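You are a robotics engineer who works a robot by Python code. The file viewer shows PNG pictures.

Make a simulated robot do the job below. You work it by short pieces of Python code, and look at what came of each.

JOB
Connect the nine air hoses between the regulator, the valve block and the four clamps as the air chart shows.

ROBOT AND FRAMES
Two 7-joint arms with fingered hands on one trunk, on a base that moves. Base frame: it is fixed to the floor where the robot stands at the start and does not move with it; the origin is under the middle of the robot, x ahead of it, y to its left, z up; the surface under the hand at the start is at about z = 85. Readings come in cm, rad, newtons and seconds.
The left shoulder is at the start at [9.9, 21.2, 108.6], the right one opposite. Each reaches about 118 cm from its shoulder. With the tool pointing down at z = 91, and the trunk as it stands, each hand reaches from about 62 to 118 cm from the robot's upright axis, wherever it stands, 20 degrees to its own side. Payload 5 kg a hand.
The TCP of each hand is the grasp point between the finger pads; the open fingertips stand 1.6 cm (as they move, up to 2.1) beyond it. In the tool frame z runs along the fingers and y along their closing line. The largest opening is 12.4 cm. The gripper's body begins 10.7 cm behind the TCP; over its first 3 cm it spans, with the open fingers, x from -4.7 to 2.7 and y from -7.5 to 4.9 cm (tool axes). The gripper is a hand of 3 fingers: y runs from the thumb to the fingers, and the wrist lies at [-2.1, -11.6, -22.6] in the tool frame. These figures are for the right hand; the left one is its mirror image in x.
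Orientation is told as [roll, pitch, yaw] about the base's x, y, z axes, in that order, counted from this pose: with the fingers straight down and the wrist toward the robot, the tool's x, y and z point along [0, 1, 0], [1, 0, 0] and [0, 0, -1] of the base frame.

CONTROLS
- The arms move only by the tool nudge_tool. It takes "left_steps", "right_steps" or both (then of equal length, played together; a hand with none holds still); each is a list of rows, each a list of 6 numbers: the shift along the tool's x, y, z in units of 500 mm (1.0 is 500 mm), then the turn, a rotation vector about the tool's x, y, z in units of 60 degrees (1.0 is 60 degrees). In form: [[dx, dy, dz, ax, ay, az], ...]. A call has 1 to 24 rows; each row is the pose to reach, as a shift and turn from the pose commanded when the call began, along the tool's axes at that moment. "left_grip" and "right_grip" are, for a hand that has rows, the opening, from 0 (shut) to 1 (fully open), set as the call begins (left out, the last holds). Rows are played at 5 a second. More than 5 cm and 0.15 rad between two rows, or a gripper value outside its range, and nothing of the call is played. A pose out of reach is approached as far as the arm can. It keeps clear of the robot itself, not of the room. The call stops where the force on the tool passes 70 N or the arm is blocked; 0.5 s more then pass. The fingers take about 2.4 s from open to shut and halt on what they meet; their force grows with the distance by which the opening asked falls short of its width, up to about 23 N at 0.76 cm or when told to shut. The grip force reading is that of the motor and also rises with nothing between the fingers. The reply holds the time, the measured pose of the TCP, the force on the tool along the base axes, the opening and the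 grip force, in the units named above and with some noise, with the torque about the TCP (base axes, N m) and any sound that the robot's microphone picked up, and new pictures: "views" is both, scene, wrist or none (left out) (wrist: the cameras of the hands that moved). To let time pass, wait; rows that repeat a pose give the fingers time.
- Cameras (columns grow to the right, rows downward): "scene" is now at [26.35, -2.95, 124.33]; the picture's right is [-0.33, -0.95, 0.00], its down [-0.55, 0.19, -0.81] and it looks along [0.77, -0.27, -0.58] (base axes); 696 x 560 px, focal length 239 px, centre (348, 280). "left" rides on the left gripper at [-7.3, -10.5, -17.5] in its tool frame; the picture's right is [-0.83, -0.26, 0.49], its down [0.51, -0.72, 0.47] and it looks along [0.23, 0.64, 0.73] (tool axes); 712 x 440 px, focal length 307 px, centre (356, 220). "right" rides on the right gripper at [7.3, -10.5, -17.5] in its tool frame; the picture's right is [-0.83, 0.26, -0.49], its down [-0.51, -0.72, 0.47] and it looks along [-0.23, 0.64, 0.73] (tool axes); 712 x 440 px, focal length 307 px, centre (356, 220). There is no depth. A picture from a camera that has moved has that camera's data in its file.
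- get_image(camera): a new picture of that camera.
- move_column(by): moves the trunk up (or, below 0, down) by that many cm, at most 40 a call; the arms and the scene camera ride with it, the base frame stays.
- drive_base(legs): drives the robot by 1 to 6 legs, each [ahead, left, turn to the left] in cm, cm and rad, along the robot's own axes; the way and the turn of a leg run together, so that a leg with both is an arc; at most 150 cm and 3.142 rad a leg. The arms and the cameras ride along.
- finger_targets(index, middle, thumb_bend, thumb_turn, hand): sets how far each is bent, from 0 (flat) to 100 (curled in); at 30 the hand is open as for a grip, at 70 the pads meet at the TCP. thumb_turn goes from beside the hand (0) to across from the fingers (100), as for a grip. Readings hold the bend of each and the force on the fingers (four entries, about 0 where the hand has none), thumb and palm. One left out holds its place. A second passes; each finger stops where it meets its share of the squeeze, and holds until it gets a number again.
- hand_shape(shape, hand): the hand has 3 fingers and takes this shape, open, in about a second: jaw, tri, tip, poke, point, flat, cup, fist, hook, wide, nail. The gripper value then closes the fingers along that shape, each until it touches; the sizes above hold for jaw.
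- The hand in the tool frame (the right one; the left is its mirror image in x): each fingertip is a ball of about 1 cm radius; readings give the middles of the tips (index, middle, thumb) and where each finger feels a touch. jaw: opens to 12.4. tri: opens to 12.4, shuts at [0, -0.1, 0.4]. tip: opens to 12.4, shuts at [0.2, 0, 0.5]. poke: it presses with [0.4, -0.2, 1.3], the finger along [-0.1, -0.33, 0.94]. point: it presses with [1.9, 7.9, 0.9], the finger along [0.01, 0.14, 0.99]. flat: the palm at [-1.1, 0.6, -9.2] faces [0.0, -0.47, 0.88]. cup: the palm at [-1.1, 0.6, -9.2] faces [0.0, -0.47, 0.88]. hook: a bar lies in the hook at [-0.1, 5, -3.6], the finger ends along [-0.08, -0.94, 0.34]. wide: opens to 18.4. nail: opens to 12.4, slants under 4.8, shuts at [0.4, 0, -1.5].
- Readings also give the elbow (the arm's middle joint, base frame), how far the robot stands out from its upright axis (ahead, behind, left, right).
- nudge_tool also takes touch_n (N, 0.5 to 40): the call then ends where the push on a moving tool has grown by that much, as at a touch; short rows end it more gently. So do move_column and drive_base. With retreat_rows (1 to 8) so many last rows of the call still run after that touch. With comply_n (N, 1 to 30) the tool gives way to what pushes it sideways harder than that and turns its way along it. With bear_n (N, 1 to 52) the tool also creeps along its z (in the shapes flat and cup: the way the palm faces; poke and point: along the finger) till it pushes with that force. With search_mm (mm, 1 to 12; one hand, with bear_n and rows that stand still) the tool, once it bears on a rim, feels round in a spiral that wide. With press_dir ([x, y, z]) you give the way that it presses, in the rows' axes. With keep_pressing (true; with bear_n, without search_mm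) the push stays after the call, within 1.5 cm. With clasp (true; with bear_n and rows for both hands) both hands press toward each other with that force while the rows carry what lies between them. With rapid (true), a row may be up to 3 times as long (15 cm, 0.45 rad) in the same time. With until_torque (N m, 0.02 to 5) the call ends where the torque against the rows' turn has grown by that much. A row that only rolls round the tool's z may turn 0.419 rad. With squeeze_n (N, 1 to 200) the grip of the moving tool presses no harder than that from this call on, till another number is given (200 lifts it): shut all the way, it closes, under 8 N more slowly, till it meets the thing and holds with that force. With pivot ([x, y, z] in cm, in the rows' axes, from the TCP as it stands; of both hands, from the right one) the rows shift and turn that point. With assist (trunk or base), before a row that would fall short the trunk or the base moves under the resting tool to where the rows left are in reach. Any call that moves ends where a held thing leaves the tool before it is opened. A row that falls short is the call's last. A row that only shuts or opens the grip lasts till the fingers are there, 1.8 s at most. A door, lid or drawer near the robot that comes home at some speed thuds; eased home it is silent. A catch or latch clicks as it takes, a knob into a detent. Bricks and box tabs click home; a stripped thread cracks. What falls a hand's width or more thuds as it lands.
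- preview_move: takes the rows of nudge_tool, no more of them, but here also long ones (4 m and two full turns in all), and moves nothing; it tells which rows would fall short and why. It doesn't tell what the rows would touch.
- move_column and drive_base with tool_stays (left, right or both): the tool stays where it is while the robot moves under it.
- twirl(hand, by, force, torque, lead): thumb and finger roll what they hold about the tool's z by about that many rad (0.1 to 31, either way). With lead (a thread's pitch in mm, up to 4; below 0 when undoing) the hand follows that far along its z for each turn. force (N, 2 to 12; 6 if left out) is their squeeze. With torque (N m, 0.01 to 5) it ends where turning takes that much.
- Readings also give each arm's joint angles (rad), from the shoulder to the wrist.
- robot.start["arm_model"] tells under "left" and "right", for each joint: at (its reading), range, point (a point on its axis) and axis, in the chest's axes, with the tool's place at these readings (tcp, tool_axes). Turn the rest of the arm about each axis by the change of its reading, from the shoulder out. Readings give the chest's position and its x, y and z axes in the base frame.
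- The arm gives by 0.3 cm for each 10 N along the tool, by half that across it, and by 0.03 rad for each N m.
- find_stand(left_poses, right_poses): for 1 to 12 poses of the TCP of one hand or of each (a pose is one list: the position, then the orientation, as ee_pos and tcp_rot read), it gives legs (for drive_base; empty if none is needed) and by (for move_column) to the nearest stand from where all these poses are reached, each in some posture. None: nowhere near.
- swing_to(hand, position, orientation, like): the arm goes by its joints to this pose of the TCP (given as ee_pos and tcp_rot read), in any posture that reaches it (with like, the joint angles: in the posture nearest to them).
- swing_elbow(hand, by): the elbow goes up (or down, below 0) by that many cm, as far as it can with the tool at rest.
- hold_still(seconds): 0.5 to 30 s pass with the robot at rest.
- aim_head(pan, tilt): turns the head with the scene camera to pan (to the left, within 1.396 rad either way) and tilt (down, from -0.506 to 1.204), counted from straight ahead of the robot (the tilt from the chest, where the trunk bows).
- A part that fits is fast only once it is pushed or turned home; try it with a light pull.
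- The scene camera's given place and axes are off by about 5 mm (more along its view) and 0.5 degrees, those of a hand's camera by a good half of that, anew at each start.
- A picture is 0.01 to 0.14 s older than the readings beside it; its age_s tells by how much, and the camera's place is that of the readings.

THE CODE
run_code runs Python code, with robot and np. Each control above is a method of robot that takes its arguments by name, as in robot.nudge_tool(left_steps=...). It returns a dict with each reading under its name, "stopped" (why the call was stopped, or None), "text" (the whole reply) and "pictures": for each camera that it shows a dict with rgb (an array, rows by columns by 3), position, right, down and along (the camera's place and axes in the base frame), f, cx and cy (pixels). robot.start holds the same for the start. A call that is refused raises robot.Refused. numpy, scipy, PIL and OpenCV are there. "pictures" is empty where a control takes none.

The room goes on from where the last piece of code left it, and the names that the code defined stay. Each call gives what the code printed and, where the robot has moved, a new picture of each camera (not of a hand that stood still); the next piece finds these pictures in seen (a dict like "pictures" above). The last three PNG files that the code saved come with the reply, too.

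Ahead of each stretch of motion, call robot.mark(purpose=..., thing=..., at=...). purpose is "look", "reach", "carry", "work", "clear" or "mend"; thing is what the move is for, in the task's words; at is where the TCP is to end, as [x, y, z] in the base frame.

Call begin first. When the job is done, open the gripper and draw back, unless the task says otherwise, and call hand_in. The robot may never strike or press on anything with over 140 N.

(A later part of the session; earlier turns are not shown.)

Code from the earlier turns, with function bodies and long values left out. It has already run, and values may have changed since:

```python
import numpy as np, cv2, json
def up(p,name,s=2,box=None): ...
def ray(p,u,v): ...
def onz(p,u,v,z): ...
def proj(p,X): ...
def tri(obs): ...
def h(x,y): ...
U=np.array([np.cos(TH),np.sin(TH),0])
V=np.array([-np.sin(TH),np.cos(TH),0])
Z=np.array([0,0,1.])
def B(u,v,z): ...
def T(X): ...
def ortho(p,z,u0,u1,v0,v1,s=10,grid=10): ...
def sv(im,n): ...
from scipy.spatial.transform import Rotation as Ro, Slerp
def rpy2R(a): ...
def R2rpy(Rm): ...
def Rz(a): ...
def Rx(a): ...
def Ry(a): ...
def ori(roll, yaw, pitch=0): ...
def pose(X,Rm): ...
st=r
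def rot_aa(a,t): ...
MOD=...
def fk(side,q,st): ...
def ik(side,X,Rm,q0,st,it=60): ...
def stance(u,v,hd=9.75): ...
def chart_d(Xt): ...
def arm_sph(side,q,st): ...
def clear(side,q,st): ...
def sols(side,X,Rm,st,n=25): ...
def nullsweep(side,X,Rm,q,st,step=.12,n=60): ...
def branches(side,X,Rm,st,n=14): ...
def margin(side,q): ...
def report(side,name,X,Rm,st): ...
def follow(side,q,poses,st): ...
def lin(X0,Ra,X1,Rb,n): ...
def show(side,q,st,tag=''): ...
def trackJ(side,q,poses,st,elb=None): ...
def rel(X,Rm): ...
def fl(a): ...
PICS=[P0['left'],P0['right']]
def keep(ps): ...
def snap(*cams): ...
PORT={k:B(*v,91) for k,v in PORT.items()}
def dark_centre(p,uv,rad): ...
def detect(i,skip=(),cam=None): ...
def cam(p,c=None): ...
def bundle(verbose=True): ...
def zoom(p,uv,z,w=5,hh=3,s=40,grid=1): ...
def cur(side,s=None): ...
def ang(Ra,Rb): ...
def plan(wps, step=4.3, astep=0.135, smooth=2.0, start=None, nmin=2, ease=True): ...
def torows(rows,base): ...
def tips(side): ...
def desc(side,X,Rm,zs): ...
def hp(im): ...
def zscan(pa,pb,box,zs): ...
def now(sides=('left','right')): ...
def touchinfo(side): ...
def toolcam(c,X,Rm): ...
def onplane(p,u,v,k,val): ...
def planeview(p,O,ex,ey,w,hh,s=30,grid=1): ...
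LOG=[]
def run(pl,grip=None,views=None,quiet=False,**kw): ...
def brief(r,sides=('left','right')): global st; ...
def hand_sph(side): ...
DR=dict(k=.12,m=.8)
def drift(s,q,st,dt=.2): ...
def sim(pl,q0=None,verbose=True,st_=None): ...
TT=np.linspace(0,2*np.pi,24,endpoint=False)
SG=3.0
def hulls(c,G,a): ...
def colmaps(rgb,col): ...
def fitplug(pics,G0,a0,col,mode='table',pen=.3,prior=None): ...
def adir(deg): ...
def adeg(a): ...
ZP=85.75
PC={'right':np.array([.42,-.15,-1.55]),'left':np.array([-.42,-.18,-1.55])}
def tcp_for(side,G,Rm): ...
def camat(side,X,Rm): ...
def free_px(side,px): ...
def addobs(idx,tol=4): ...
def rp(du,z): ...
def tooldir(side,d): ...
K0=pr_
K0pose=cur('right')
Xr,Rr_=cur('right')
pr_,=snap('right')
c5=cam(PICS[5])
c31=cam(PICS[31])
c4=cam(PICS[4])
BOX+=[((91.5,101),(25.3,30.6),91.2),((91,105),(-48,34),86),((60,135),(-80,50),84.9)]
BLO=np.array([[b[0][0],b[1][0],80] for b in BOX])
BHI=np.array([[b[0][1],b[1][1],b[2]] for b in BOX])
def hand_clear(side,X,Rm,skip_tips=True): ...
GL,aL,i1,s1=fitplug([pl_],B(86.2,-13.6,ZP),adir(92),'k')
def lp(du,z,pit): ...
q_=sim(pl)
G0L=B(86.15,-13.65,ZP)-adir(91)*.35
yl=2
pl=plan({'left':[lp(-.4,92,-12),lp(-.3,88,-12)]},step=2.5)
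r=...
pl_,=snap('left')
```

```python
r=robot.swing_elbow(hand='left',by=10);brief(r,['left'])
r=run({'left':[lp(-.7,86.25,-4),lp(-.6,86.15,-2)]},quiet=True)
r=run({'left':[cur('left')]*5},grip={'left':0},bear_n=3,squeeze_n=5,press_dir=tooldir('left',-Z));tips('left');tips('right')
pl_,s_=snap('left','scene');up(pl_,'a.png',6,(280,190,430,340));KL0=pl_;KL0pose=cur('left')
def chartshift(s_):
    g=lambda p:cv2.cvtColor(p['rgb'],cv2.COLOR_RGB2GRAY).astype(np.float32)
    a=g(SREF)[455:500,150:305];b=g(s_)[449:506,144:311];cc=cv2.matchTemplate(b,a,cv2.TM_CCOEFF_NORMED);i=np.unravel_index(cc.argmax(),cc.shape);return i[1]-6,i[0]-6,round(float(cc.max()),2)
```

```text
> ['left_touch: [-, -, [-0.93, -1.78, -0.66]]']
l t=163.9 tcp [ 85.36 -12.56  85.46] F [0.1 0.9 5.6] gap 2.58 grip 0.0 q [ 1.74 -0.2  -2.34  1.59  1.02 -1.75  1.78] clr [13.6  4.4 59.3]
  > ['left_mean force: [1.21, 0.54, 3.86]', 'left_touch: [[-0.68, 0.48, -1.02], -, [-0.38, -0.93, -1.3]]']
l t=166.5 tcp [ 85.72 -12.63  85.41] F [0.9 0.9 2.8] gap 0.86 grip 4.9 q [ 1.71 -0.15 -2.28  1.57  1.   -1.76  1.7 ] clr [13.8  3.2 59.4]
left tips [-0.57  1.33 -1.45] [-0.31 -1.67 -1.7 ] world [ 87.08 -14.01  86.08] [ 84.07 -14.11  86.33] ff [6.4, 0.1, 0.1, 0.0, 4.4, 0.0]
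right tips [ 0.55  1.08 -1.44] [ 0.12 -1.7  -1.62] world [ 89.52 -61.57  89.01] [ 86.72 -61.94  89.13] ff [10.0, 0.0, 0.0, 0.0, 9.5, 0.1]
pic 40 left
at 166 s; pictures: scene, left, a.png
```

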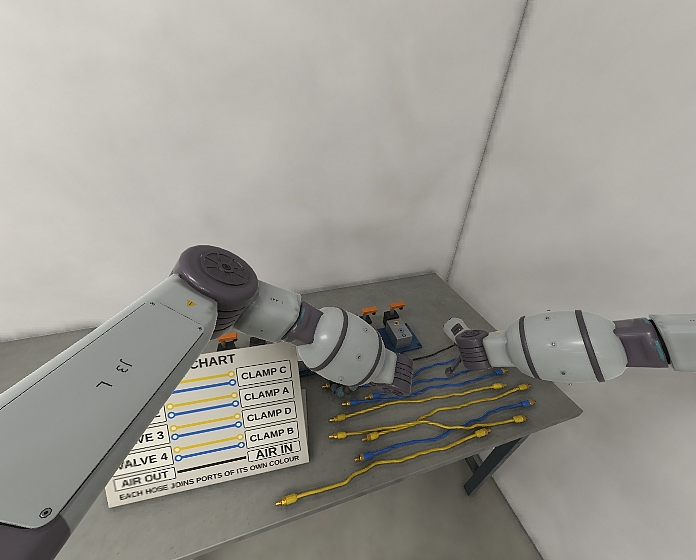

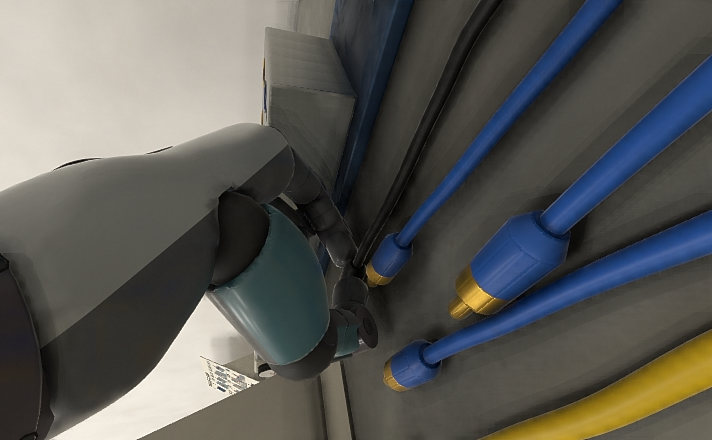

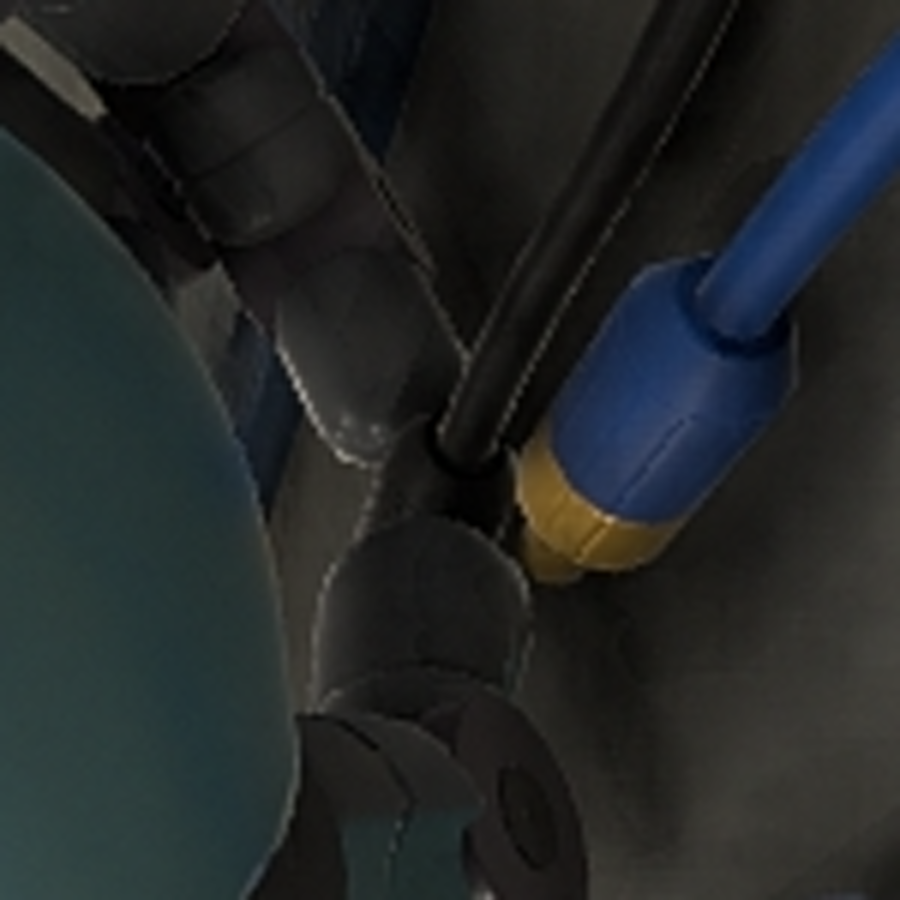

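```python
SREF=[l[2] for l in LOG][0]
sref=None
import glob
print(len(LOG))
cr_=lambda p,b,s=6:cv2.resize(p['rgb'][b[1]:b[3],b[0]:b[2]],None,fx=s,fy=s,interpolation=cv2.INTER_CUBIC)
sv(np.hstack([cr_(s_,(270,325,340,480)),cr_(s_,(90,400,160,555))]),'a.png')
for n,(p0,p1) in {'BR':((311,466),(308,463.5)),'BL':((109,506),(107,506.5))}.items(): print(n,T(onz(s_,*p0,85)),T(onz(s_,*p1,85)))
print('TR',T(onz(s_,302,343,112)),T(onz(s_,296,345,112)))
for q in([1.5,-0.03,-2.06,1.58,0.67,-1.99,1.57],[1.59,0.21,-2.04,1.89,0.58,-1.38,2.],[1.7,.55,-2.14,1.23,.99,-.55,1.18],[1.7,0.36,-2.13,1.31,0.87,-0.69,1.41]):
    C,Rr=arm_sph('left',np.array(q),st);d=chart_d(T(C));i=19+np.argmin((d-Rr)[19:]);print(i-19,T(C[i]),'axis dist',d[19:30].round(1))
```

```text
25
BR [66.57 -4.14 85.  ] [67.26 -3.5  85.  ]
BL [70.23 39.1  85.  ] [70.25 39.47 85.  ]
TR [ 81.08  -6.25 112.  ] [ 80.83  -4.89 112.  ]
5 [ 74.5   -8.03 111.56] axis dist [11.9 10.3  8.9  7.8  7.   6.7  8.6 11.6 15.1 18.8 22.6]
7 [ 73.2   -4.85 112.96] axis dist [15.6 14.  12.6 11.3 10.2  9.3  8.7  8.1  8.4 10.4 13.4]
5 [ 88.81  28.74 119.28] axis dist [22.7 19.  15.5 12.3  9.8  8.6  9.2 11.4 14.4 17.9 21.5]
6 [ 91.26  13.35 116.74] axis dist [20.7 17.5 14.5 11.9  9.9  9.   9.4 11.  13.4 16.3 19.3]
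at 166 s; pictures: a.png
```

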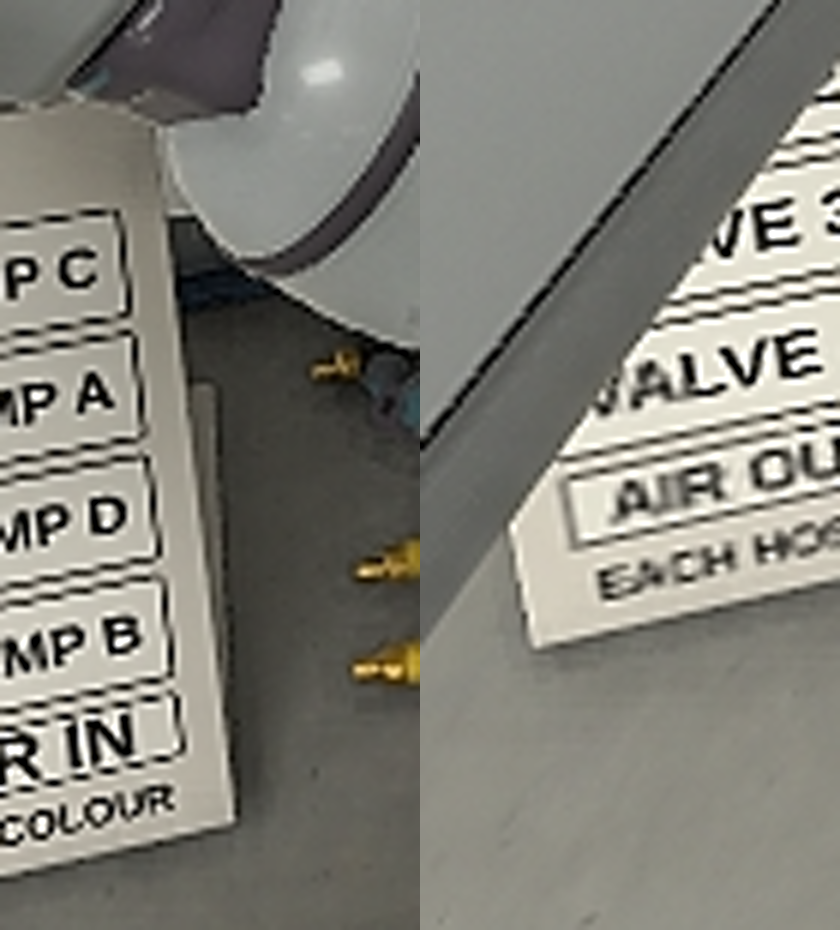

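```python
CH0=np.array([68.2,-4.0,85]);CHa=np.array([2.4,43,0.]);CHb=np.array([14.2,-.7,27.])
def arm_sph(side,q,st):
    p,Rm,J,A=fk(side,q,st);H=hand_sph(side)
    C=[p+H[:,:3]@Rm.T];Rr=[H[:,3]]
    ax=(J[5]-J[4])/np.linalg.norm(J[5]-J[4])
    ds=np.array([4,8,12,15,18,21,25,29,34,39]);C.append(J[5]-ds[:,None]*ax);Rr.append(np.array([4.2,4.8,6.8,7.5,7.5,6.8,5,4.8,4.8,4.8]))
    C.append(J[3:4]);Rr.append([6.3])
    ts=np.linspace(.2,.9,6);C.append(J[1]+ts[:,None]*(J[3]-J[1]));Rr.append(np.full(6,6.))
    return np.vstack(C),np.concatenate(Rr)
im=cv2.resize(s_['rgb'],None,fx=2,fy=2,interpolation=cv2.INTER_CUBIC)
for s in('left','right'):
    C,Rr=arm_sph(s,np.array(st[s+'_joint angles']),st)
    for c,r_ in list(zip(C,Rr))[14:30]:
        d=c-s_['position'];n=d/np.linalg.norm(d);e1=np.cross(n,Z);e1/=np.linalg.norm(e1);e2=np.cross(n,e1)
        px=proj(s_,c+r_*(np.cos(TT)[:,None]*e1+np.sin(TT)[:,None]*e2));cv2.polylines(im,[(px*2+.5).round().astype(np.int32)],True,(255,0,0),1,cv2.LINE_AA)
sv(im[440:900,200:1392],'a.png')
for q in([1.5,-0.03,-2.06,1.58,0.67,-1.99,1.57],[1.59,0.21,-2.04,1.89,0.58,-1.38,2.],[1.7,.55,-2.14,1.23,.99,-.55,1.18],[1.7,0.36,-2.13,1.31,0.87,-0.69,1.41],st['left_joint angles']): print(np.round(clear('left',np.array(q),st),1))
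```

```text
[13.7 -0.1 59.3]
[ 9.1  0.1 63.6]
[16.9  2.5 99.3]
[14.4  2.7 82.4]
[13.9  2.7 59.4]
at 166 s; pictures: a.png
```

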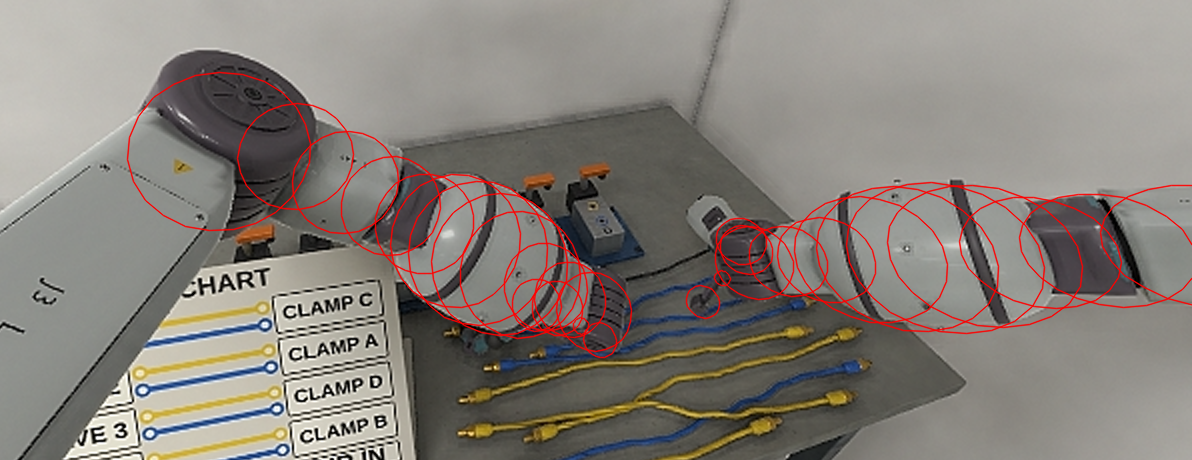

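```python
def nullv(s,q,st):
    p,Rc,J,A=fk(s,q,st);return np.linalg.svd(np.r_[np.cross(A,p-J).T/30,A.T])[2][-1]
DATA=[]
for s0,pl0,r0 in LOG:
    if r0['stopped']: continue
    for s,rows in pl0.items():
        if len(rows)<4: continue
        q=np.array(s0[s+'_joint angles']);prev=fk(s,q,s0)[:2];qs=[]
        for X,Rm in rows:
            for Xi,Ri in lin(prev[0],prev[1],X,Rm,2): q,ok=ik(s,Xi,Ri,q,s0)
            prev=(X,Rm);qs.append(q)
        qa=np.array(r0[s+'_joint angles']);nv=nullv(s,q,s0);nv*=np.sign(nv[2]);d=nv@(qa-q)
        DATA.append((s,qs,d,s0));mid=qs[len(qs)//2]
        print(s[0],len(rows),'dt %.1f'%(r0['time']-s0['time']),'len %.0f'%np.linalg.norm(rows[-1][0]-cur(s,s0)[0]),'drift %.2f'%d,'qmid',mid,'nv',nv)
```

```text
l 22 dt 5.6 len 58 drift -0.01 qmid [ 1.75  0.44 -1.66  1.73  0.9  -1.34  1.4 ] nv [-0.47  0.04  0.74 -0.   -0.24 -0.32 -0.27]
r 22 dt 5.6 len 36 drift -0.00 qmid [ 1.88  1.11 -1.9   1.63  1.19 -0.8   0.71] nv [-0.44  0.11  0.75  0.   -0.23 -0.32 -0.26]
l 11 dt 2.6 len 14 drift 0.27 qmid [ 1.85  0.5  -2.35  1.28  1.09 -0.48  1.25] nv [-0.3   0.26  0.7  -0.   -0.13 -0.35 -0.46]
r 11 dt 2.6 len 10 drift 0.00 qmid [ 1.63  0.69 -1.91  1.26  1.02 -0.65  0.97] nv [-0.4   0.11  0.76  0.   -0.21 -0.3  -0.34]
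l 5 dt 2.5 len 0 drift 0.00 qmid [ 1.7   0.55 -2.14  1.23  1.   -0.55  1.18] nv [-0.36  0.2   0.73 -0.   -0.18 -0.33 -0.41]
r 5 dt 2.5 len 0 drift 0.00 qmid [ 1.58  0.67 -1.92  1.21  0.99 -0.62  1.  ] nv [-0.4   0.11  0.76  0.   -0.22 -0.3  -0.34]
l 28 dt 8.1 len 50 drift 0.29 qmid [ 2.01  0.3  -2.03  1.57  1.12 -1.04  1.49] nv [-0.47  0.34  0.47 -0.   -0.23 -0.39 -0.49]
r 28 dt 8.1 len 52 drift 0.06 qmid [ 1.88  1.17 -1.86  1.42  1.44 -0.78  0.33] nv [-0.74 -0.06  0.65  0.   -0.05  0.1   0.14]
l 5 dt 1.9 len 3 drift 0.00 qmid [ 1.62  0.22 -2.08  2.01  0.57 -1.44  2.09] nv [-0.49  0.27  0.5  -0.   -0.27 -0.32 -0.51]
r 5 dt 1.9 len 3 drift 0.02 qmid [ 1.71  1.65 -2.16  1.83  0.97 -0.35  0.58] nv [-0.73 -0.04  0.67  0.   -0.07  0.06  0.13]
l 18 dt 4.1 len 37 drift 0.00 qmid [ 1.89  0.33 -1.86  1.77  0.98 -1.26  1.61] nv [-0.4   0.12  0.68 -0.   -0.42 -0.4  -0.15]
r 18 dt 4.1 len 40 drift 0.04 qmid [ 1.86  1.34 -1.86  1.66  1.3  -0.76  0.45] nv [-0.47  0.09  0.77  0.   -0.25 -0.29 -0.14]
l 6 dt 1.6 len 9 drift 0.38 qmid [ 1.91  0.25 -2.38  1.29  1.53 -0.7   1.22] nv [-0.28  0.29  0.63  0.   -0.51 -0.42 -0.04]
r 6 dt 1.6 len 8 drift 0.01 qmid [ 1.59  0.93 -1.87  1.25  1.28 -0.52  0.5 ] nv [-0.45  0.08  0.78  0.   -0.25 -0.29 -0.19]
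l 8 dt 2.8 len 4 drift 0.09 qmid [ 1.74  0.32 -2.16  1.26  1.17 -0.78  1.33] nv [-0.35  0.24  0.69 -0.   -0.26 -0.35 -0.4 ]
r 8 dt 2.8 len 2 drift 0.01 qmid [ 1.55  0.9  -1.87  1.2   1.28 -0.47  0.49] nv [-0.44  0.08  0.78  0.   -0.25 -0.29 -0.19]
l 5 dt 3.0 len 0 drift 0.00 qmid [ 1.7   0.36 -2.14  1.31  0.87 -0.69  1.41] nv [-0.37  0.22  0.69 -0.   -0.19 -0.33 -0.44]
r 5 dt 3.0 len 0 drift 0.00 qmid [ 1.55  0.9  -1.89  1.21  1.27 -0.46  0.51] nv [-0.44  0.09  0.78  0.   -0.24 -0.3  -0.2 ]
l 26 dt 7.6 len 43 drift -0.00 qmid [ 2.04  0.28 -2.02  1.81  1.05 -1.14  1.7 ] nv [-0.47  0.38  0.45 -0.   -0.15 -0.31 -0.56]
r 26 dt 7.6 len 50 drift 0.06 qmid [ 1.88  1.43 -1.83  1.69  1.34 -0.81  0.39] nv [-0.61 -0.25  0.34  0.   -0.3   0.22  0.56]
l 4 dt 2.2 len 0 drift 0.00 qmid [ 1.69  0.25 -2.25  2.21  0.45 -1.41  2.18] nv [-0.47  0.37  0.46 -0.   -0.17 -0.27 -0.57]
r 4 dt 2.2 len 1 drift 0.07 qmid [ 1.87  1.94 -2.37  2.15  0.48 -0.51  0.96] nv [-0.58 -0.22  0.35  0.   -0.36  0.15  0.59]
l 11 dt 2.7 len 16 drift 0.12 qmid [ 1.86  0.11 -2.11  2.14  0.88 -1.58  2.01] nv [-0.47  0.28  0.41 -0.   -0.43 -0.53 -0.26]
r 11 dt 2.7 len 25 drift 0.17 qmid [ 1.82  1.7  -2.2   2.18  0.36 -0.89  1.  ] nv [-0.61  0.13  0.74  0.   -0.04 -0.05 -0.23]
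r 10 dt 4.1 len 7 drift -0.03 qmid [ 1.61  1.25 -2.13  1.87  0.11 -1.11  1.05] nv [-0.59  0.12  0.75  0.   -0.04 -0.03 -0.28]
r 5 dt 2.2 len 0 drift 0.00 qmid [ 1.56  1.24 -2.13  1.87 -0.02 -1.13  1.2 ] nv [-0.59  0.12  0.75  0.   -0.05  0.   -0.27]
r 8 dt 1.7 len 2 drift 0.01 qmid [ 1.59  1.28 -2.12  1.91  0.   -1.13  1.15] nv [-0.61  0.1   0.75  0.   -0.03 -0.   -0.24]
l 8 dt 2.1 len 14 drift 0.40 qmid [ 1.78 -0.14 -2.24  1.7   0.96 -1.88  1.81] nv [-0.36  0.32  0.43 -0.   -0.55 -0.41 -0.33]
l 5 dt 1.8 len 0 drift 0.00 qmid [ 1.71 -0.15 -2.28  1.57  1.   -1.75  1.7 ] nv [-0.37  0.31  0.46 -0.   -0.53 -0.44 -0.29]
at 166 s; pictures: none, as the robot has not moved
```

```python
def drift(s,q,st,dt=.2):
    if not DR.get('on',1): return q
    rg=MOD[s]['rg'];m=np.minimum(q-rg[:,0],rg[:,1]-q);sg=np.where(q-rg[:,0]<rg[:,1]-q,1,-1)
    g=sg*np.clip(.42-m,0,9);g[3]=0;g[5]*=.3
    if not g.any(): return q
    nv=nullv(s,q,st);return q+nv*np.clip((nv@g)*.6,-.08,.08)
def root_px(p,px,z):  return onz(cam(p),*px,z)
# hose roots and hose directions in the pictures at grasp time
for nm,p,po,a,b in(('right',K0,K0pose,(280+437/6,190+462/6),(280+300/6,190+230/6)),('left',KL0,KL0pose,(280+470/6,190+447/6),(280+570/6,190+240/6))):
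    X,Rm=po;A_=root_px(p,a,85.7);B_=root_px(p,b,85.62);print(nm,'root',T(A_),'hose',T(B_),'dir',adeg(A_-B_),'PC',T(X+Rm@PC[nm]))
HOLD={}
def sethold(side,G,a,po): X,Rm=po;HOLD[side]=(Rm.T@(G-X),Rm.T@a);print('hold',side,HOLD[side])
sethold('right',B(88.1,-62.3,85.7),adir(-85),K0pose);sethold('left',B(85.6,-13.65,85.7),adir(92),KL0pose)
def ins_ori(side,yaw):
    a=HOLD[side][1];roll=np.degrees(np.arctan2(-a[0],a[2]));Rb=ori(roll,0);v=Rb@a
    ax=np.cross(v,-Z);Rb=Ro.from_rotvec(ax/ (np.linalg.norm(ax)+1e-12)*np.arcsin(np.linalg.norm(ax))).as_matrix()@Rb
    return Rz(yaw)@Rb
def ins_pose(side,tip,yaw):
    Rm=ins_ori(side,yaw);G,a=HOLD[side];return (tip-Rm@(G+a*SG),Rm)
for dv in(0,12):
  S_=dict(st);S_['chest position']=np.array(st['chest position'])+V*dv
  for yaw in(-30,-45,-60,-75):
    X,Rm=ins_pose('left',PORT['OUT']-Z*1.35,yaw);q,ok=ik('left',X,Rm,[1.51,1.05,-1.72,1.19,2.5,-1.16,-.8],S_)
    ss=[x for x in nullsweep('left',X,Rm,q,S_) if margin('left',x)>.35]
    if ss: b=max(ss,key=lambda x:clear('left',x,S_)[1]);show('left',b,S_,'dv %d yaw %d %s'%(dv,yaw,hand_clear('left',X,Rm)))
    else: print(dv,yaw,ok,q)
for yaw in(-10,0,10,20):
    X,Rm=ins_pose('right',PORT['IN']-Z*1.35,yaw);q,ok=ik('right',X,Rm,[1.5,.7,-1.8,1.9,.5,-1,2],st);show('right',q,st,'yaw %d %s'%(yaw,hand_clear('right',X,Rm)))
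```

```text
right root [ 88.25 -60.86  85.7 ] hose [ 87.47 -56.72  85.62] dir -79.24321513544349 PC [ 88.29 -61.74  86.17]
left root [ 85.81 -14.9   85.7 ] hose [ 85.84 -18.22  85.62] dir 90.5842469805951 PC [ 85.56 -14.03  86.2 ]
hold right (array([ 0.34, -0.43, -0.86]), array([-0.71,  0.02,  0.7 ]))
hold left (array([-0.51, -0.15, -0.93]), array([0.71, 0.  , 0.71]))
dv 0 yaw -30 (1.7, 6, 14) q [ 1.25  1.02 -1.42  1.25  2.48 -0.93 -0.57] clr [  5.7   6.2 110. ] mg 0.38 elb [ 56.  55. 123.]
dv 0 yaw -45 (1.8, 6, 14) q [ 1.29  0.89 -1.42  1.05  2.46 -1.23 -0.73] clr [  8.7   5.  109.2] mg 0.40 elb [ 60.  51. 122.]
dv 0 yaw -60 (1.7, 6, 14) q [ 1.37  0.76 -1.52  0.83  2.47 -1.49 -0.92] clr [ 11.9   3.4 108.3] mg 0.40 elb [ 65.  46. 122.]
0 -75 True [ 1.46  0.59 -1.73  0.6   2.53 -1.71 -1.15]
dv 12 yaw -30 (1.7, 6, 14) q [ 1.33  0.95 -1.56  1.41  2.45 -0.72 -0.43] clr [  5.7   8.9 118.3] mg 0.42 elb [ 59.  65. 123.]
dv 12 yaw -45 (1.8, 6, 14) q [ 1.35  0.84 -1.53  1.22  2.46 -1.02 -0.61] clr [  8.7   8.5 116.8] mg 0.40 elb [ 63.  61. 122.]
dv 12 yaw -60 (1.7, 6, 14) q [ 1.42  0.71 -1.62  1.03  2.51 -1.28 -0.8 ] clr [ 11.9   7.6 115.4] mg 0.35 elb [ 67.  57. 123.]
dv 12 yaw -75 (1.3, 6, 14) q [ 1.44  0.57 -1.63  0.83  2.46 -1.54 -0.96] clr [ 14.9   6.2 114.3] mg 0.40 elb [ 71.  51. 122.]
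yaw -10 (0.8, 6, 0) q [ 1.33  0.72 -1.66  1.83  0.26 -0.63  2.2 ] clr [ 3.9 12.3 30.6] mg 0.69 elb [ 65. -55. 120.]
yaw 0 (0.8, 6, 0) q [ 1.4   0.73 -1.73  1.76  0.44 -0.42  1.98] clr [ 5.7 14.7 30.4] mg 0.75 elb [ 66. -55. 122.]
yaw 10 (0.9, 6, 0) q [ 1.55  0.69 -1.92  1.68  0.71 -0.19  1.73] clr [ 7.6 16.7 31.6] mg 0.65 elb [ 68. -54. 127.]
yaw 20 (1.1, 6, 0) q [ 1.83  0.53 -2.34  1.59  1.05  0.15  1.56] clr [ 9.7 18.3 37.6] mg 0.23 elb [ 73. -48. 136.]
at 166 s; pictures: none, as the robot has not moved
```

```python
def gp(side,G,Rm): return (G-Rm@HOLD[side][0],Rm)
def path_clear(pl): 
    for s,rows in pl.items(): print('  hand-board',s,min(hand_clear(s,*x) for x in rows[2:]))
lo={s:[(cur(s)[0]+Z*dz*(s=='left')-U*dz*.1,cur(s)[1]) for dz in(.5,1.2)] for s in('left','right')}
wl=[gp('left',B(86,-15,98),ori(40,0)),gp('left',B(101,-9,108),ori(10,-5)),gp('left',B(103,15,108),ori(-28,-25)),ins_pose('left',PORT['OUT']+Z*6,-35)]
wr=[gp('right',B(88,-62,97),ori(-40,2)),gp('right',B(99,-54,106),ori(-10,-5)),gp('right',B(101,-22,104),ori(30,-12)),ins_pose('right',PORT['IN']+Z*4,-5)]
pl=plan({'left':wl,'right':wr},step=3.8,astep=.11,smooth=3,start={s:lo[s][-1] for s in lo});pl={s:lo[s]+pl[s] for s in pl}
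for on in(0,1):
    DR['on']=on;q_=sim(pl)
path_clear(pl)
q_=sim(plan({'left':[ins_pose('left',PORT['OUT']-Z*1.35,-35)],'right':[ins_pose('right',PORT['IN']-Z*1.35,-5)]},step=1,start={s:pl[s][-1] for s in pl}),q_)
```

```text
sim left 27 rows bad 0 minclr [ 7.5  2.9 59.1] low 90.5 mg 0.24 dq 0.25 q [ 1.42  1.04 -1.53  1.28  2.52 -1.03 -0.54] elb [ 57.  56. 127.]
sim right 27 rows bad 0 minclr [ 4.9 13.3 13.5] low 92.1 mg 0.46 dq 0.13 q [ 1.38  0.76 -1.6   1.87  0.47 -0.59  1.97] elb [ 65. -56. 122.]
  arm-arm 11.2
sim left 27 rows bad 0 minclr [ 7.5  2.2 59.1] low 90.5 mg 0.17 dq 0.23 q [ 1.38  1.04 -1.47  1.28  2.48 -1.04 -0.52] elb [ 56.  56. 126.]
sim right 27 rows bad 0 minclr [ 4.9 13.3 13.5] low 92.1 mg 0.46 dq 0.13 q [ 1.38  0.76 -1.6   1.87  0.47 -0.59  1.97] elb [ 65. -56. 122.]
  arm-arm 11.2
  hand-board left (0.6, 3, 0)
  hand-board right (4.3, 9, 16)
sim left 10 rows bad 0 minclr [  6.3   5.7 109.8] low 101.9 mg 0.39 dq 0.02 q [ 1.26  0.98 -1.41  1.18  2.47 -1.04 -0.62] elb [ 57.  54. 122.]
sim right 10 rows bad 0 minclr [ 4.3 13.3 29.3] low 102.0 mg 0.65 dq 0.01 q [ 1.29  0.73 -1.59  1.8   0.38 -0.54  1.99] elb [ 64. -55. 119.]
  arm-arm 27.9
at 166 s; pictures: none, as the robot has not moved
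```

```python
lo={s:[(cur(s)[0]+Z*dz*(s=='left')-U*dz*.3,cur(s)[1]) for dz in(.5,1.2)] for s in('left','right')}
wl=[gp('left',B(84.5,-15.5,98),ori(42,0)),gp('left',B(101,-9,108),ori(5,-5))]
wr=[gp('right',B(87,-62,97),ori(-40,2)),gp('right',B(99,-52,106),ori(-5,-5))]
pl=plan({'left':wl,'right':wr},step=3.3,astep=.1,smooth=3,start={s:lo[s][-1] for s in lo});pl={s:lo[s]+pl[s] for s in pl};sim(pl);path_clear(pl)
robot.mark(purpose="carry", thing="black hose", at=fl(wl[-1][0]))
r=run({s:pl[s][:2] for s in pl},quiet=True)
if not r['stopped']: r=run({s:pl[s][2:] for s in pl},grip={'left':0,'right':0},squeeze_n=10)
tips('left');tips('right')
pl_,pr_,s_=snap('left','right','scene');up(s_,'a.png',3,(230,150,630,450))
sv(np.hstack([cr_(pl_,(300,210,410,330),5),cr_(pr_,(300,210,410,330),5)]),'b.png')
```

```text
sim left 15 rows bad 0 minclr [ 9.   2.3 58.6] low 90.5 mg 0.15 dq 0.10 q [ 1.91  0.43 -1.88  1.77  0.97 -1.22  1.41] elb [ 75.  33. 141.]
sim right 15 rows bad 0 minclr [36.9 43.7 13.2] low 92.1 mg 0.46 dq 0.11 q [ 1.87  1.25 -1.88  1.79  1.02 -0.92  0.82] elb [ 49. -70. 137.]
  arm-arm 10.7
  hand-board left (0.8, 3, 0)
  hand-board right (4.2, 9, 16)
STOPPED: stopped in row 10 (right hand): the held thing left the tool; the commanded pose is now the measured one
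  > ['heard: thud, thud']
l t=169.8 tcp [ 93.42 -11.87 103.12] F [ 0.2 -1.3  0.9] gap 0.09 grip 10.2 q [ 1.8   0.27 -1.83  1.83  0.86 -1.64  1.44] clr [ 9.4  9.  65.1]
r t=169.8 tcp [ 94.05 -57.78 101.28] F [ 0.3 -1.1  0.1] gap 0.0 grip 4.2 q [ 1.86  1.33 -1.94  1.92  0.72 -1.02  0.83] clr [37.5 46.  13.5]
left tips [-0.71  0.58 -1.55] [-0.29 -1.08 -1.87] world [ 93.94 -13.15 104.28] [ 92.3  -12.79 104.75] ff [0.0, 0.0, 0.0, 0.0, 0.0, 0.0]
right tips [ 0.6   0.69 -1.39] [ 0.21 -1.14 -1.6 ] world [ 94.76 -56.74 102.37] [ 92.92 -56.98 102.68] ff [0.1, 0.0, 0.1, 0.1, 0.0, 0.0]
pic 41 left
pic 42 right
at 170 s; pictures: scene, right, left, a.png, b.png
```

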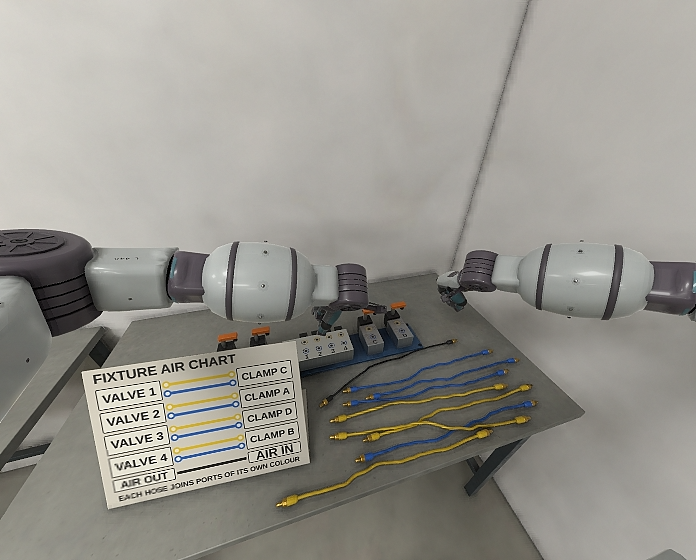

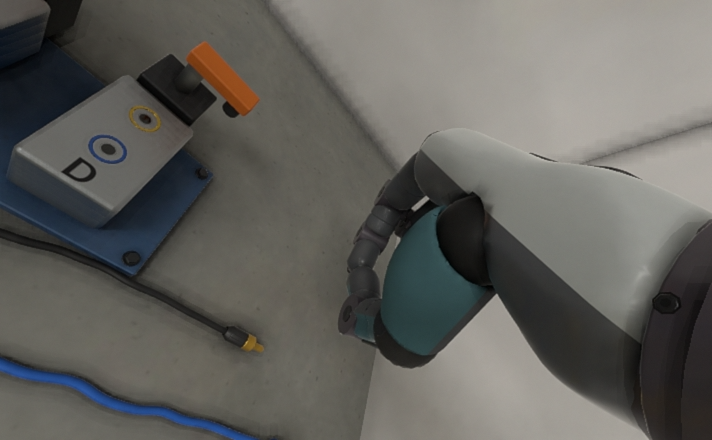

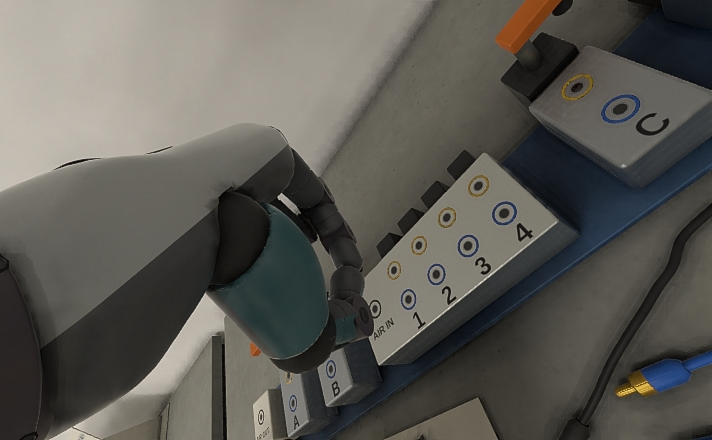

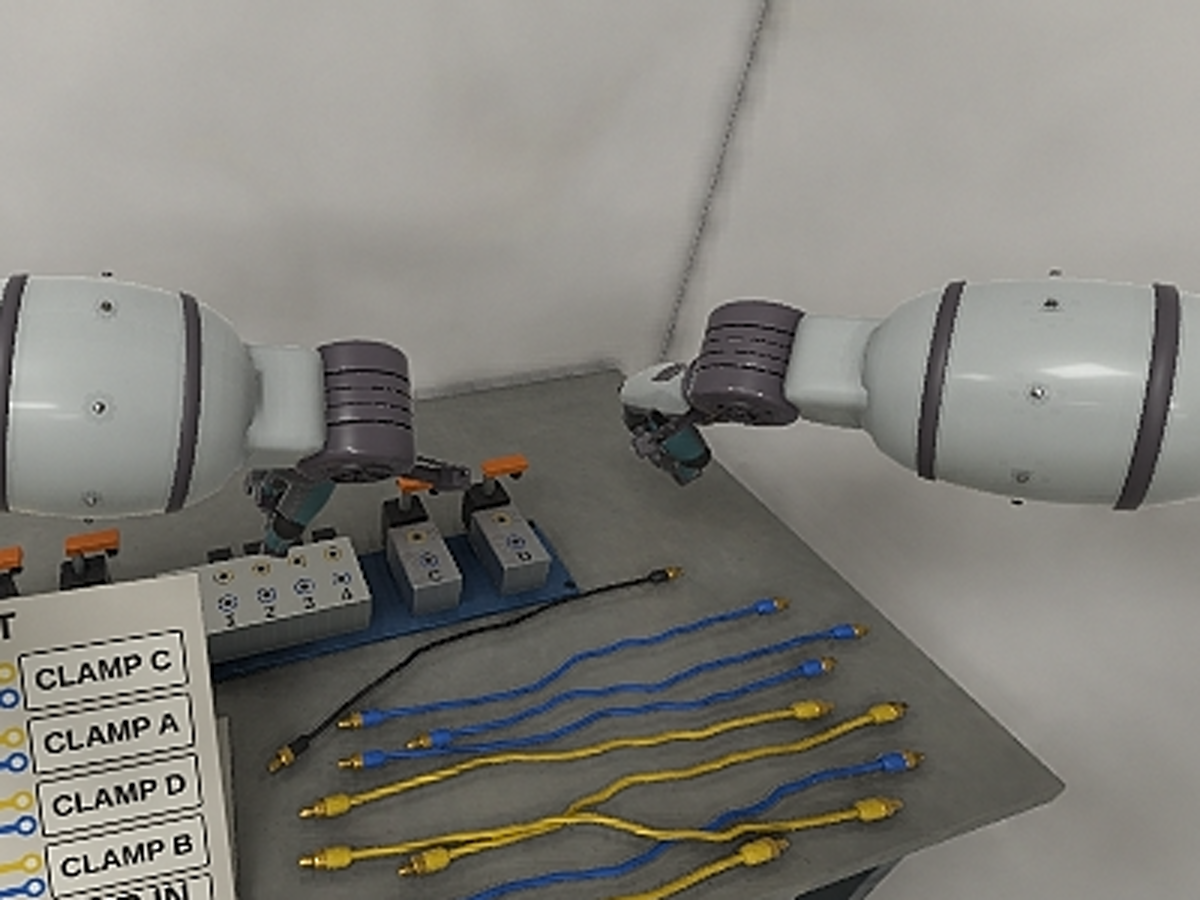

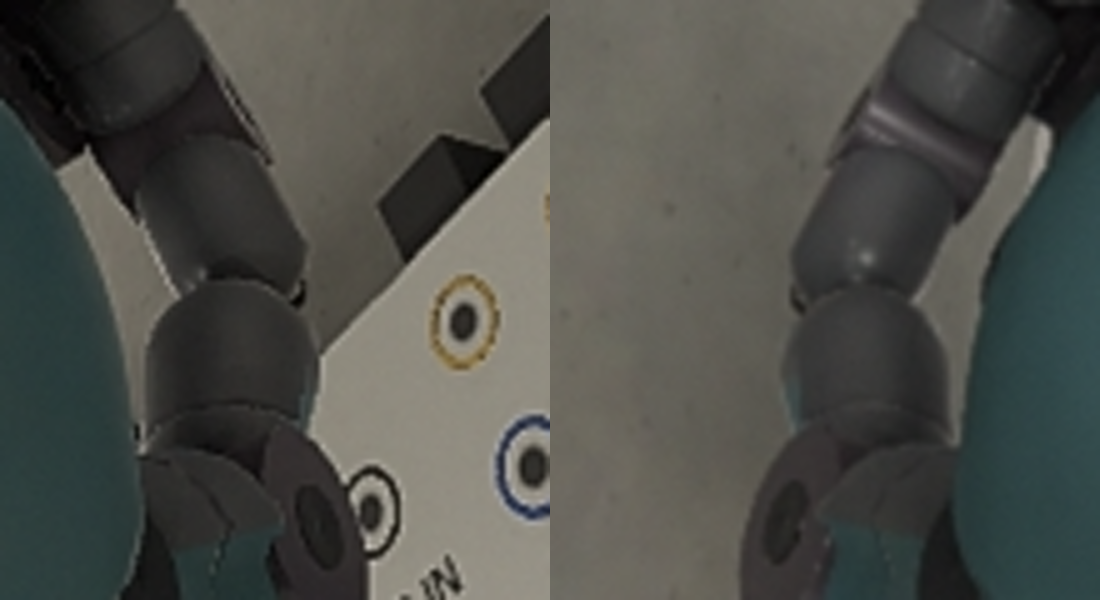

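```python
print('strut foot',T(onz(c4,*h(1158,782),85.3)),'plate corner',T(onz(c4,*h(1017,798),85.3)))
STRUT=(np.array([86,17,85.]),np.array([79,17.5,105.]))
_cd=chart_d
def chart_d(Xt):
    d=Xt-CH0;a=np.clip(d@CHa/(CHa@CHa),0,1);b=np.clip(d@CHb/(CHb@CHb),0,1)
    d1=np.linalg.norm(d-a[:,None]*CHa-b[:,None]*CHb,axis=1)
    e=STRUT[1]-STRUT[0];t=np.clip((Xt-STRUT[0])@e/(e@e),0,1);d2=np.linalg.norm(Xt-STRUT[0]-t[:,None]*e,axis=1)-1
    return np.minimum(d1,d2)
def hand_sph(side):
    s=1 if side=='right' else -1
    H=[(.5,1.5,-1.4,.9),(.5,2.9,-2.8,1.1),(.5,5.3,-4.5,1.2),(.5,5.4,-6.5,1.15),(.5,5,-9,1.9),(-2,5,-9,2),(-2,4,-4,1.3),(-1.3,-.4,-5.6,1),
       (.3,-1.7,-1.7,.9),(.1,-4.1,-3.3,1.35),(0,-4.9,-6,1.6),(0,-4,-9,2.6),(-.8,-4,-12,3.5),(-.8,1.5,-12,3.5),(-2.1,-6,-15.5,3.3),(-2.1,-8.3,-18.2,3.3),(-2.1,-11.6,-22.6,4.7),(7.3,-10.5,-17.5,1.6),(3,-9.5,-17.8,1)]
    H=np.array(H,float);H[:,0]*=s;return H
def holdB(side,sg=3.4):
    s=1 if side=='right' else -1
    return np.array([s*(.42+sg-SG),-.15,-1.1]),np.array([s*1.,0,0])
def insB(side,tip,yaw,al=84):
    s=1 if side=='right' else -1;Rm=ori(-s*al,s*yaw);G,a=holdB(side);return tip-Rm@(G+a*SG),Rm
def arm_board(side,q,S_):
    C,Rr=arm_sph(side,q,S_);C=T(C[19:]);return (np.linalg.norm(np.maximum(np.maximum(BLO[None]-C[:,None],C[:,None]-BHI[None]),0),axis=2)-Rr[19:,None]).min()
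def bestq(side,X,Rm,S_,seeds):
    out=None
    for q0 in seeds:
        q,ok=ik(side,X,Rm,q0,S_)
        if not ok: continue
        for x in nullsweep(side,X,Rm,q,S_,step=.15,n=25):
            if margin(side,x)<.3: continue
            sc=min(clear(side,x,S_)[1],arm_board(side,x,S_))
            if out is None or sc>out[0]: out=(sc,x)
    return out
seedsR=[[1.5,.5,-1.6,1.6,1.6,-.5,-1.5],[1.5,.5,-1.6,1.6,-1.5,.5,1.6]]
for k in('yB','bB','yA','bA','OUT'):
    for yaw in(110,120,130,140):
        X,Rm=insB('right',PORT[k]-Z*1.35,yaw);H=hand_sph('right');hc=(chart_d(T(X+H[:,:3]@Rm.T))-H[:,3]).min()
        b=bestq('right',X,Rm,st,seedsR[:1]);print(k,yaw,'board',hand_clear('right',X,Rm),'chart %.1f'%hc,'arm',None if b is None else (round(b[0],1),b[1]))
```

```text
strut foot [87.46 27.18 85.3 ] plate corner [89.34 35.53 85.3 ]
yB 110 board (1.0, 1, 5) chart 5.1 arm (np.float64(6.8), array([ 1.23,  0.53, -1.66,  1.66, -1.28, -0.31,  0.86]))
yB 120 board (0.4, 17, 0) chart 8.3 arm (np.float64(6.9), array([ 1.64,  0.41, -2.23,  1.59,  1.58,  0.63, -1.66]))
yB 130 board (-1.6, 17, 0) chart 9.6 arm None
yB 140 board (-1.6, 17, 0) chart 10.6 arm None
bB 110 board (1.0, 1, 5) chart 2.6 arm (np.float64(5.5), array([ 1.14,  0.57, -1.59,  1.75, -1.13, -0.3 ,  0.63]))
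bB 120 board (0.9, 11, 0) chart 6.4 arm (np.float64(8.7), array([ 1.21,  0.59, -1.64,  1.69,  1.16,  0.22, -1.63]))
bB 130 board (0.7, 11, 0) chart 7.5 arm None
bB 140 board (-1.6, 17, 0) chart 8.1 arm None
yA 110 board (0.7, 11, 5) chart 2.3 arm (np.float64(0.8), array([ 1.19,  0.35, -1.62,  1.56, -1.03, -0.32,  0.58]))
yA 120 board (0.5, 17, 15) chart 3.2 arm (np.float64(3.6), array([ 1.24,  0.37, -1.64,  1.5 ,  1.3 ,  0.2 , -1.73]))
yA 130 board (-1.6, 17, 0) chart 4.4 arm None
yA 140 board (-1.6, 17, 0) chart 4.9 arm None
bA 110 board (1.0, 1, 2) chart -1.2 arm (np.float64(-0.9), array([ 1.23,  0.37, -1.7 ,  1.65, -0.96, -0.42,  0.53]))
bA 120 board (0.8, 11, 5) chart 0.2 arm (np.float64(2.3), array([ 1.33,  0.38, -1.81,  1.6 ,  1.69,  0.33, -2.04]))
bA 130 board (0.7, 11, 5) chart 0.8 arm (np.float64(5.1), array([ 1.21,  0.41, -1.6 ,  1.52,  0.31,  0.23, -0.8 ]))
bA 140 board (-1.6, 17, 0) chart 1.4 arm None
OUT 110 board (0.8, 11, 2) chart -0.2 arm (np.float64(-5.2), array([ 1.3 ,  0.15, -1.79,  1.46, -0.91, -0.48,  0.59]))
OUT 120 board (0.7, 11, 2) chart 2.4 arm (np.float64(-3.0), array([ 1.29,  0.19, -1.74,  1.41, -1.38, -0.27,  1.02]))
OUT 130 board (-0.7, 17, 5) chart 3.6 arm (np.float64(-0.5), array([ 1.26,  0.2 , -1.66,  1.34,  0.58,  0.23, -1.  ]))
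OUT 140 board (-1.6, 17, 5) chart 3.5 arm None
at 170 s; pictures: none, as the robot has not moved
```

```python
def gam(im,g=.6): return (255*(im/255.)**g).astype(np.uint8)
a=gam(cr_(PICS[4],(490,320,712,440),4));b=gam(cr_(PICS[39],(130,320,352,440),4));c=gam(cr_(PICS[33],(200,320,422,440),4))
sv(np.vstack([a,b,c]),'a.png')
```

```text
at 170 s; pictures: a.png
```

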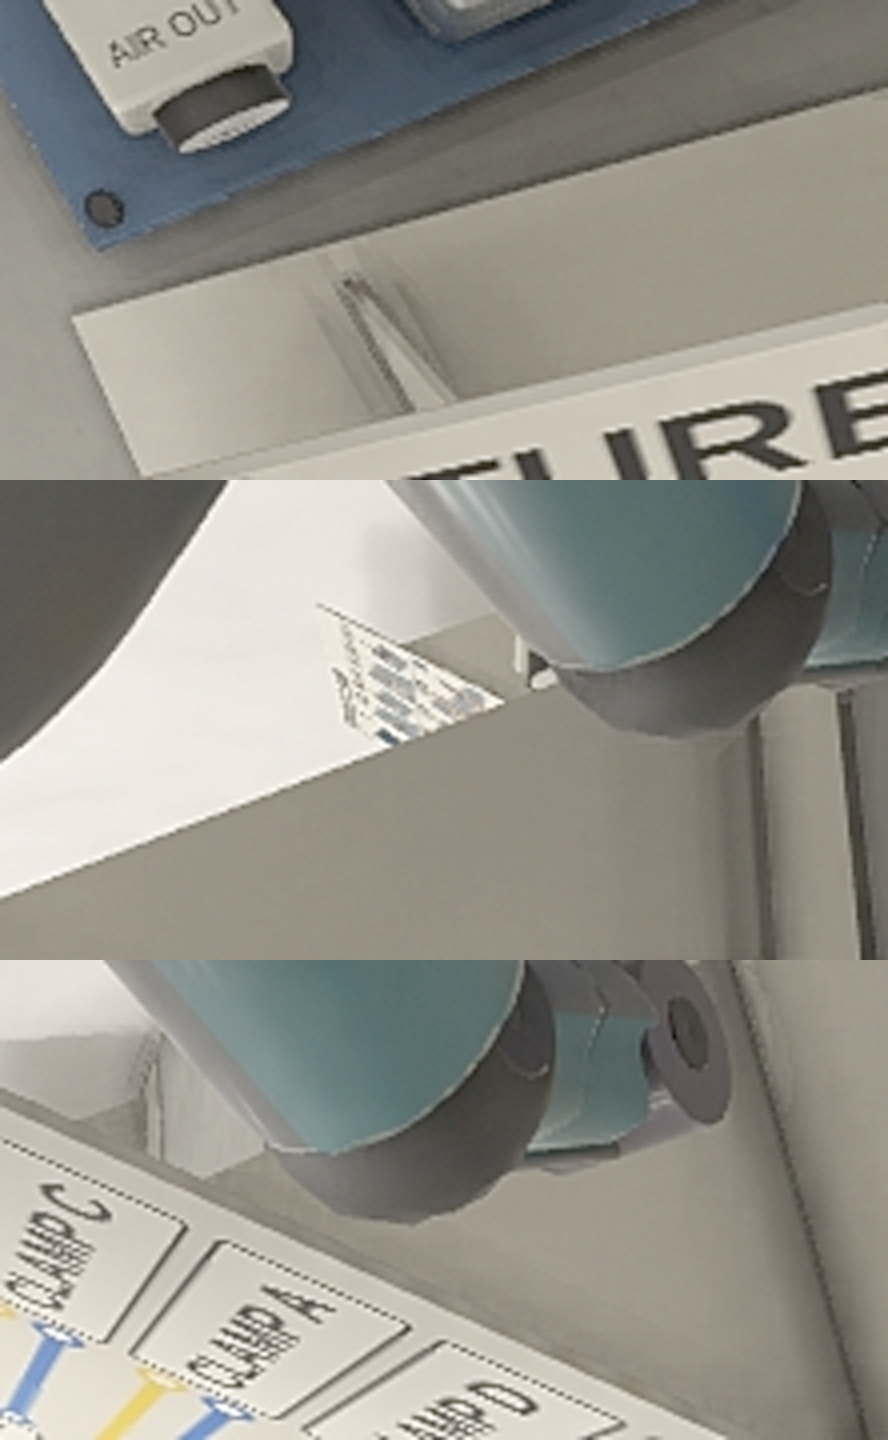

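```python
def onv(p,u,v,vv):
    o,d=ray(p,u,v);return T(o+d*(vv-o@V)/(d@V))
c39=cam(PICS[39]);c33=cam(PICS[33]);c40=cam(PICS[40])
print('foot line',T(onz(c33,200+735/4,320+(965-960)/4,85.3)),T(onz(c33,200+865/4,320+(1435-960)/4,85.3)), T(onz(c39,130+755/4,320+(720-480)/4,85.3)),T(onz(c39,130+768/4,320+(955-480)/4,85.3)))
for vv in(2,3.3,5): print(vv,onv(c39,130,423.8,vv),onv(c39,268.8,371.3,vv),onv(c40,135,440,vv),onv(c40,268,377,vv))
```

```text
foot line [85.14  1.92 85.3 ] [72.11  3.17 85.3 ] [83.44  2.17 85.3 ] [78.75  2.55 85.3 ]
2 [ 81.58   2.   100.5 ] [84.58  2.   90.03] [ 81.66   2.   100.35] [84.7   2.   90.39]
3.3 [ 81.83   3.3  100.87] [84.96  3.3  89.98] [ 81.89   3.3  100.69] [85.05  3.3  90.33]
5 [ 82.17   5.   101.37] [85.45  5.   89.92] [ 82.19   5.   101.13] [85.51  5.   90.24]
at 170 s; pictures: none, as the robot has not moved
```

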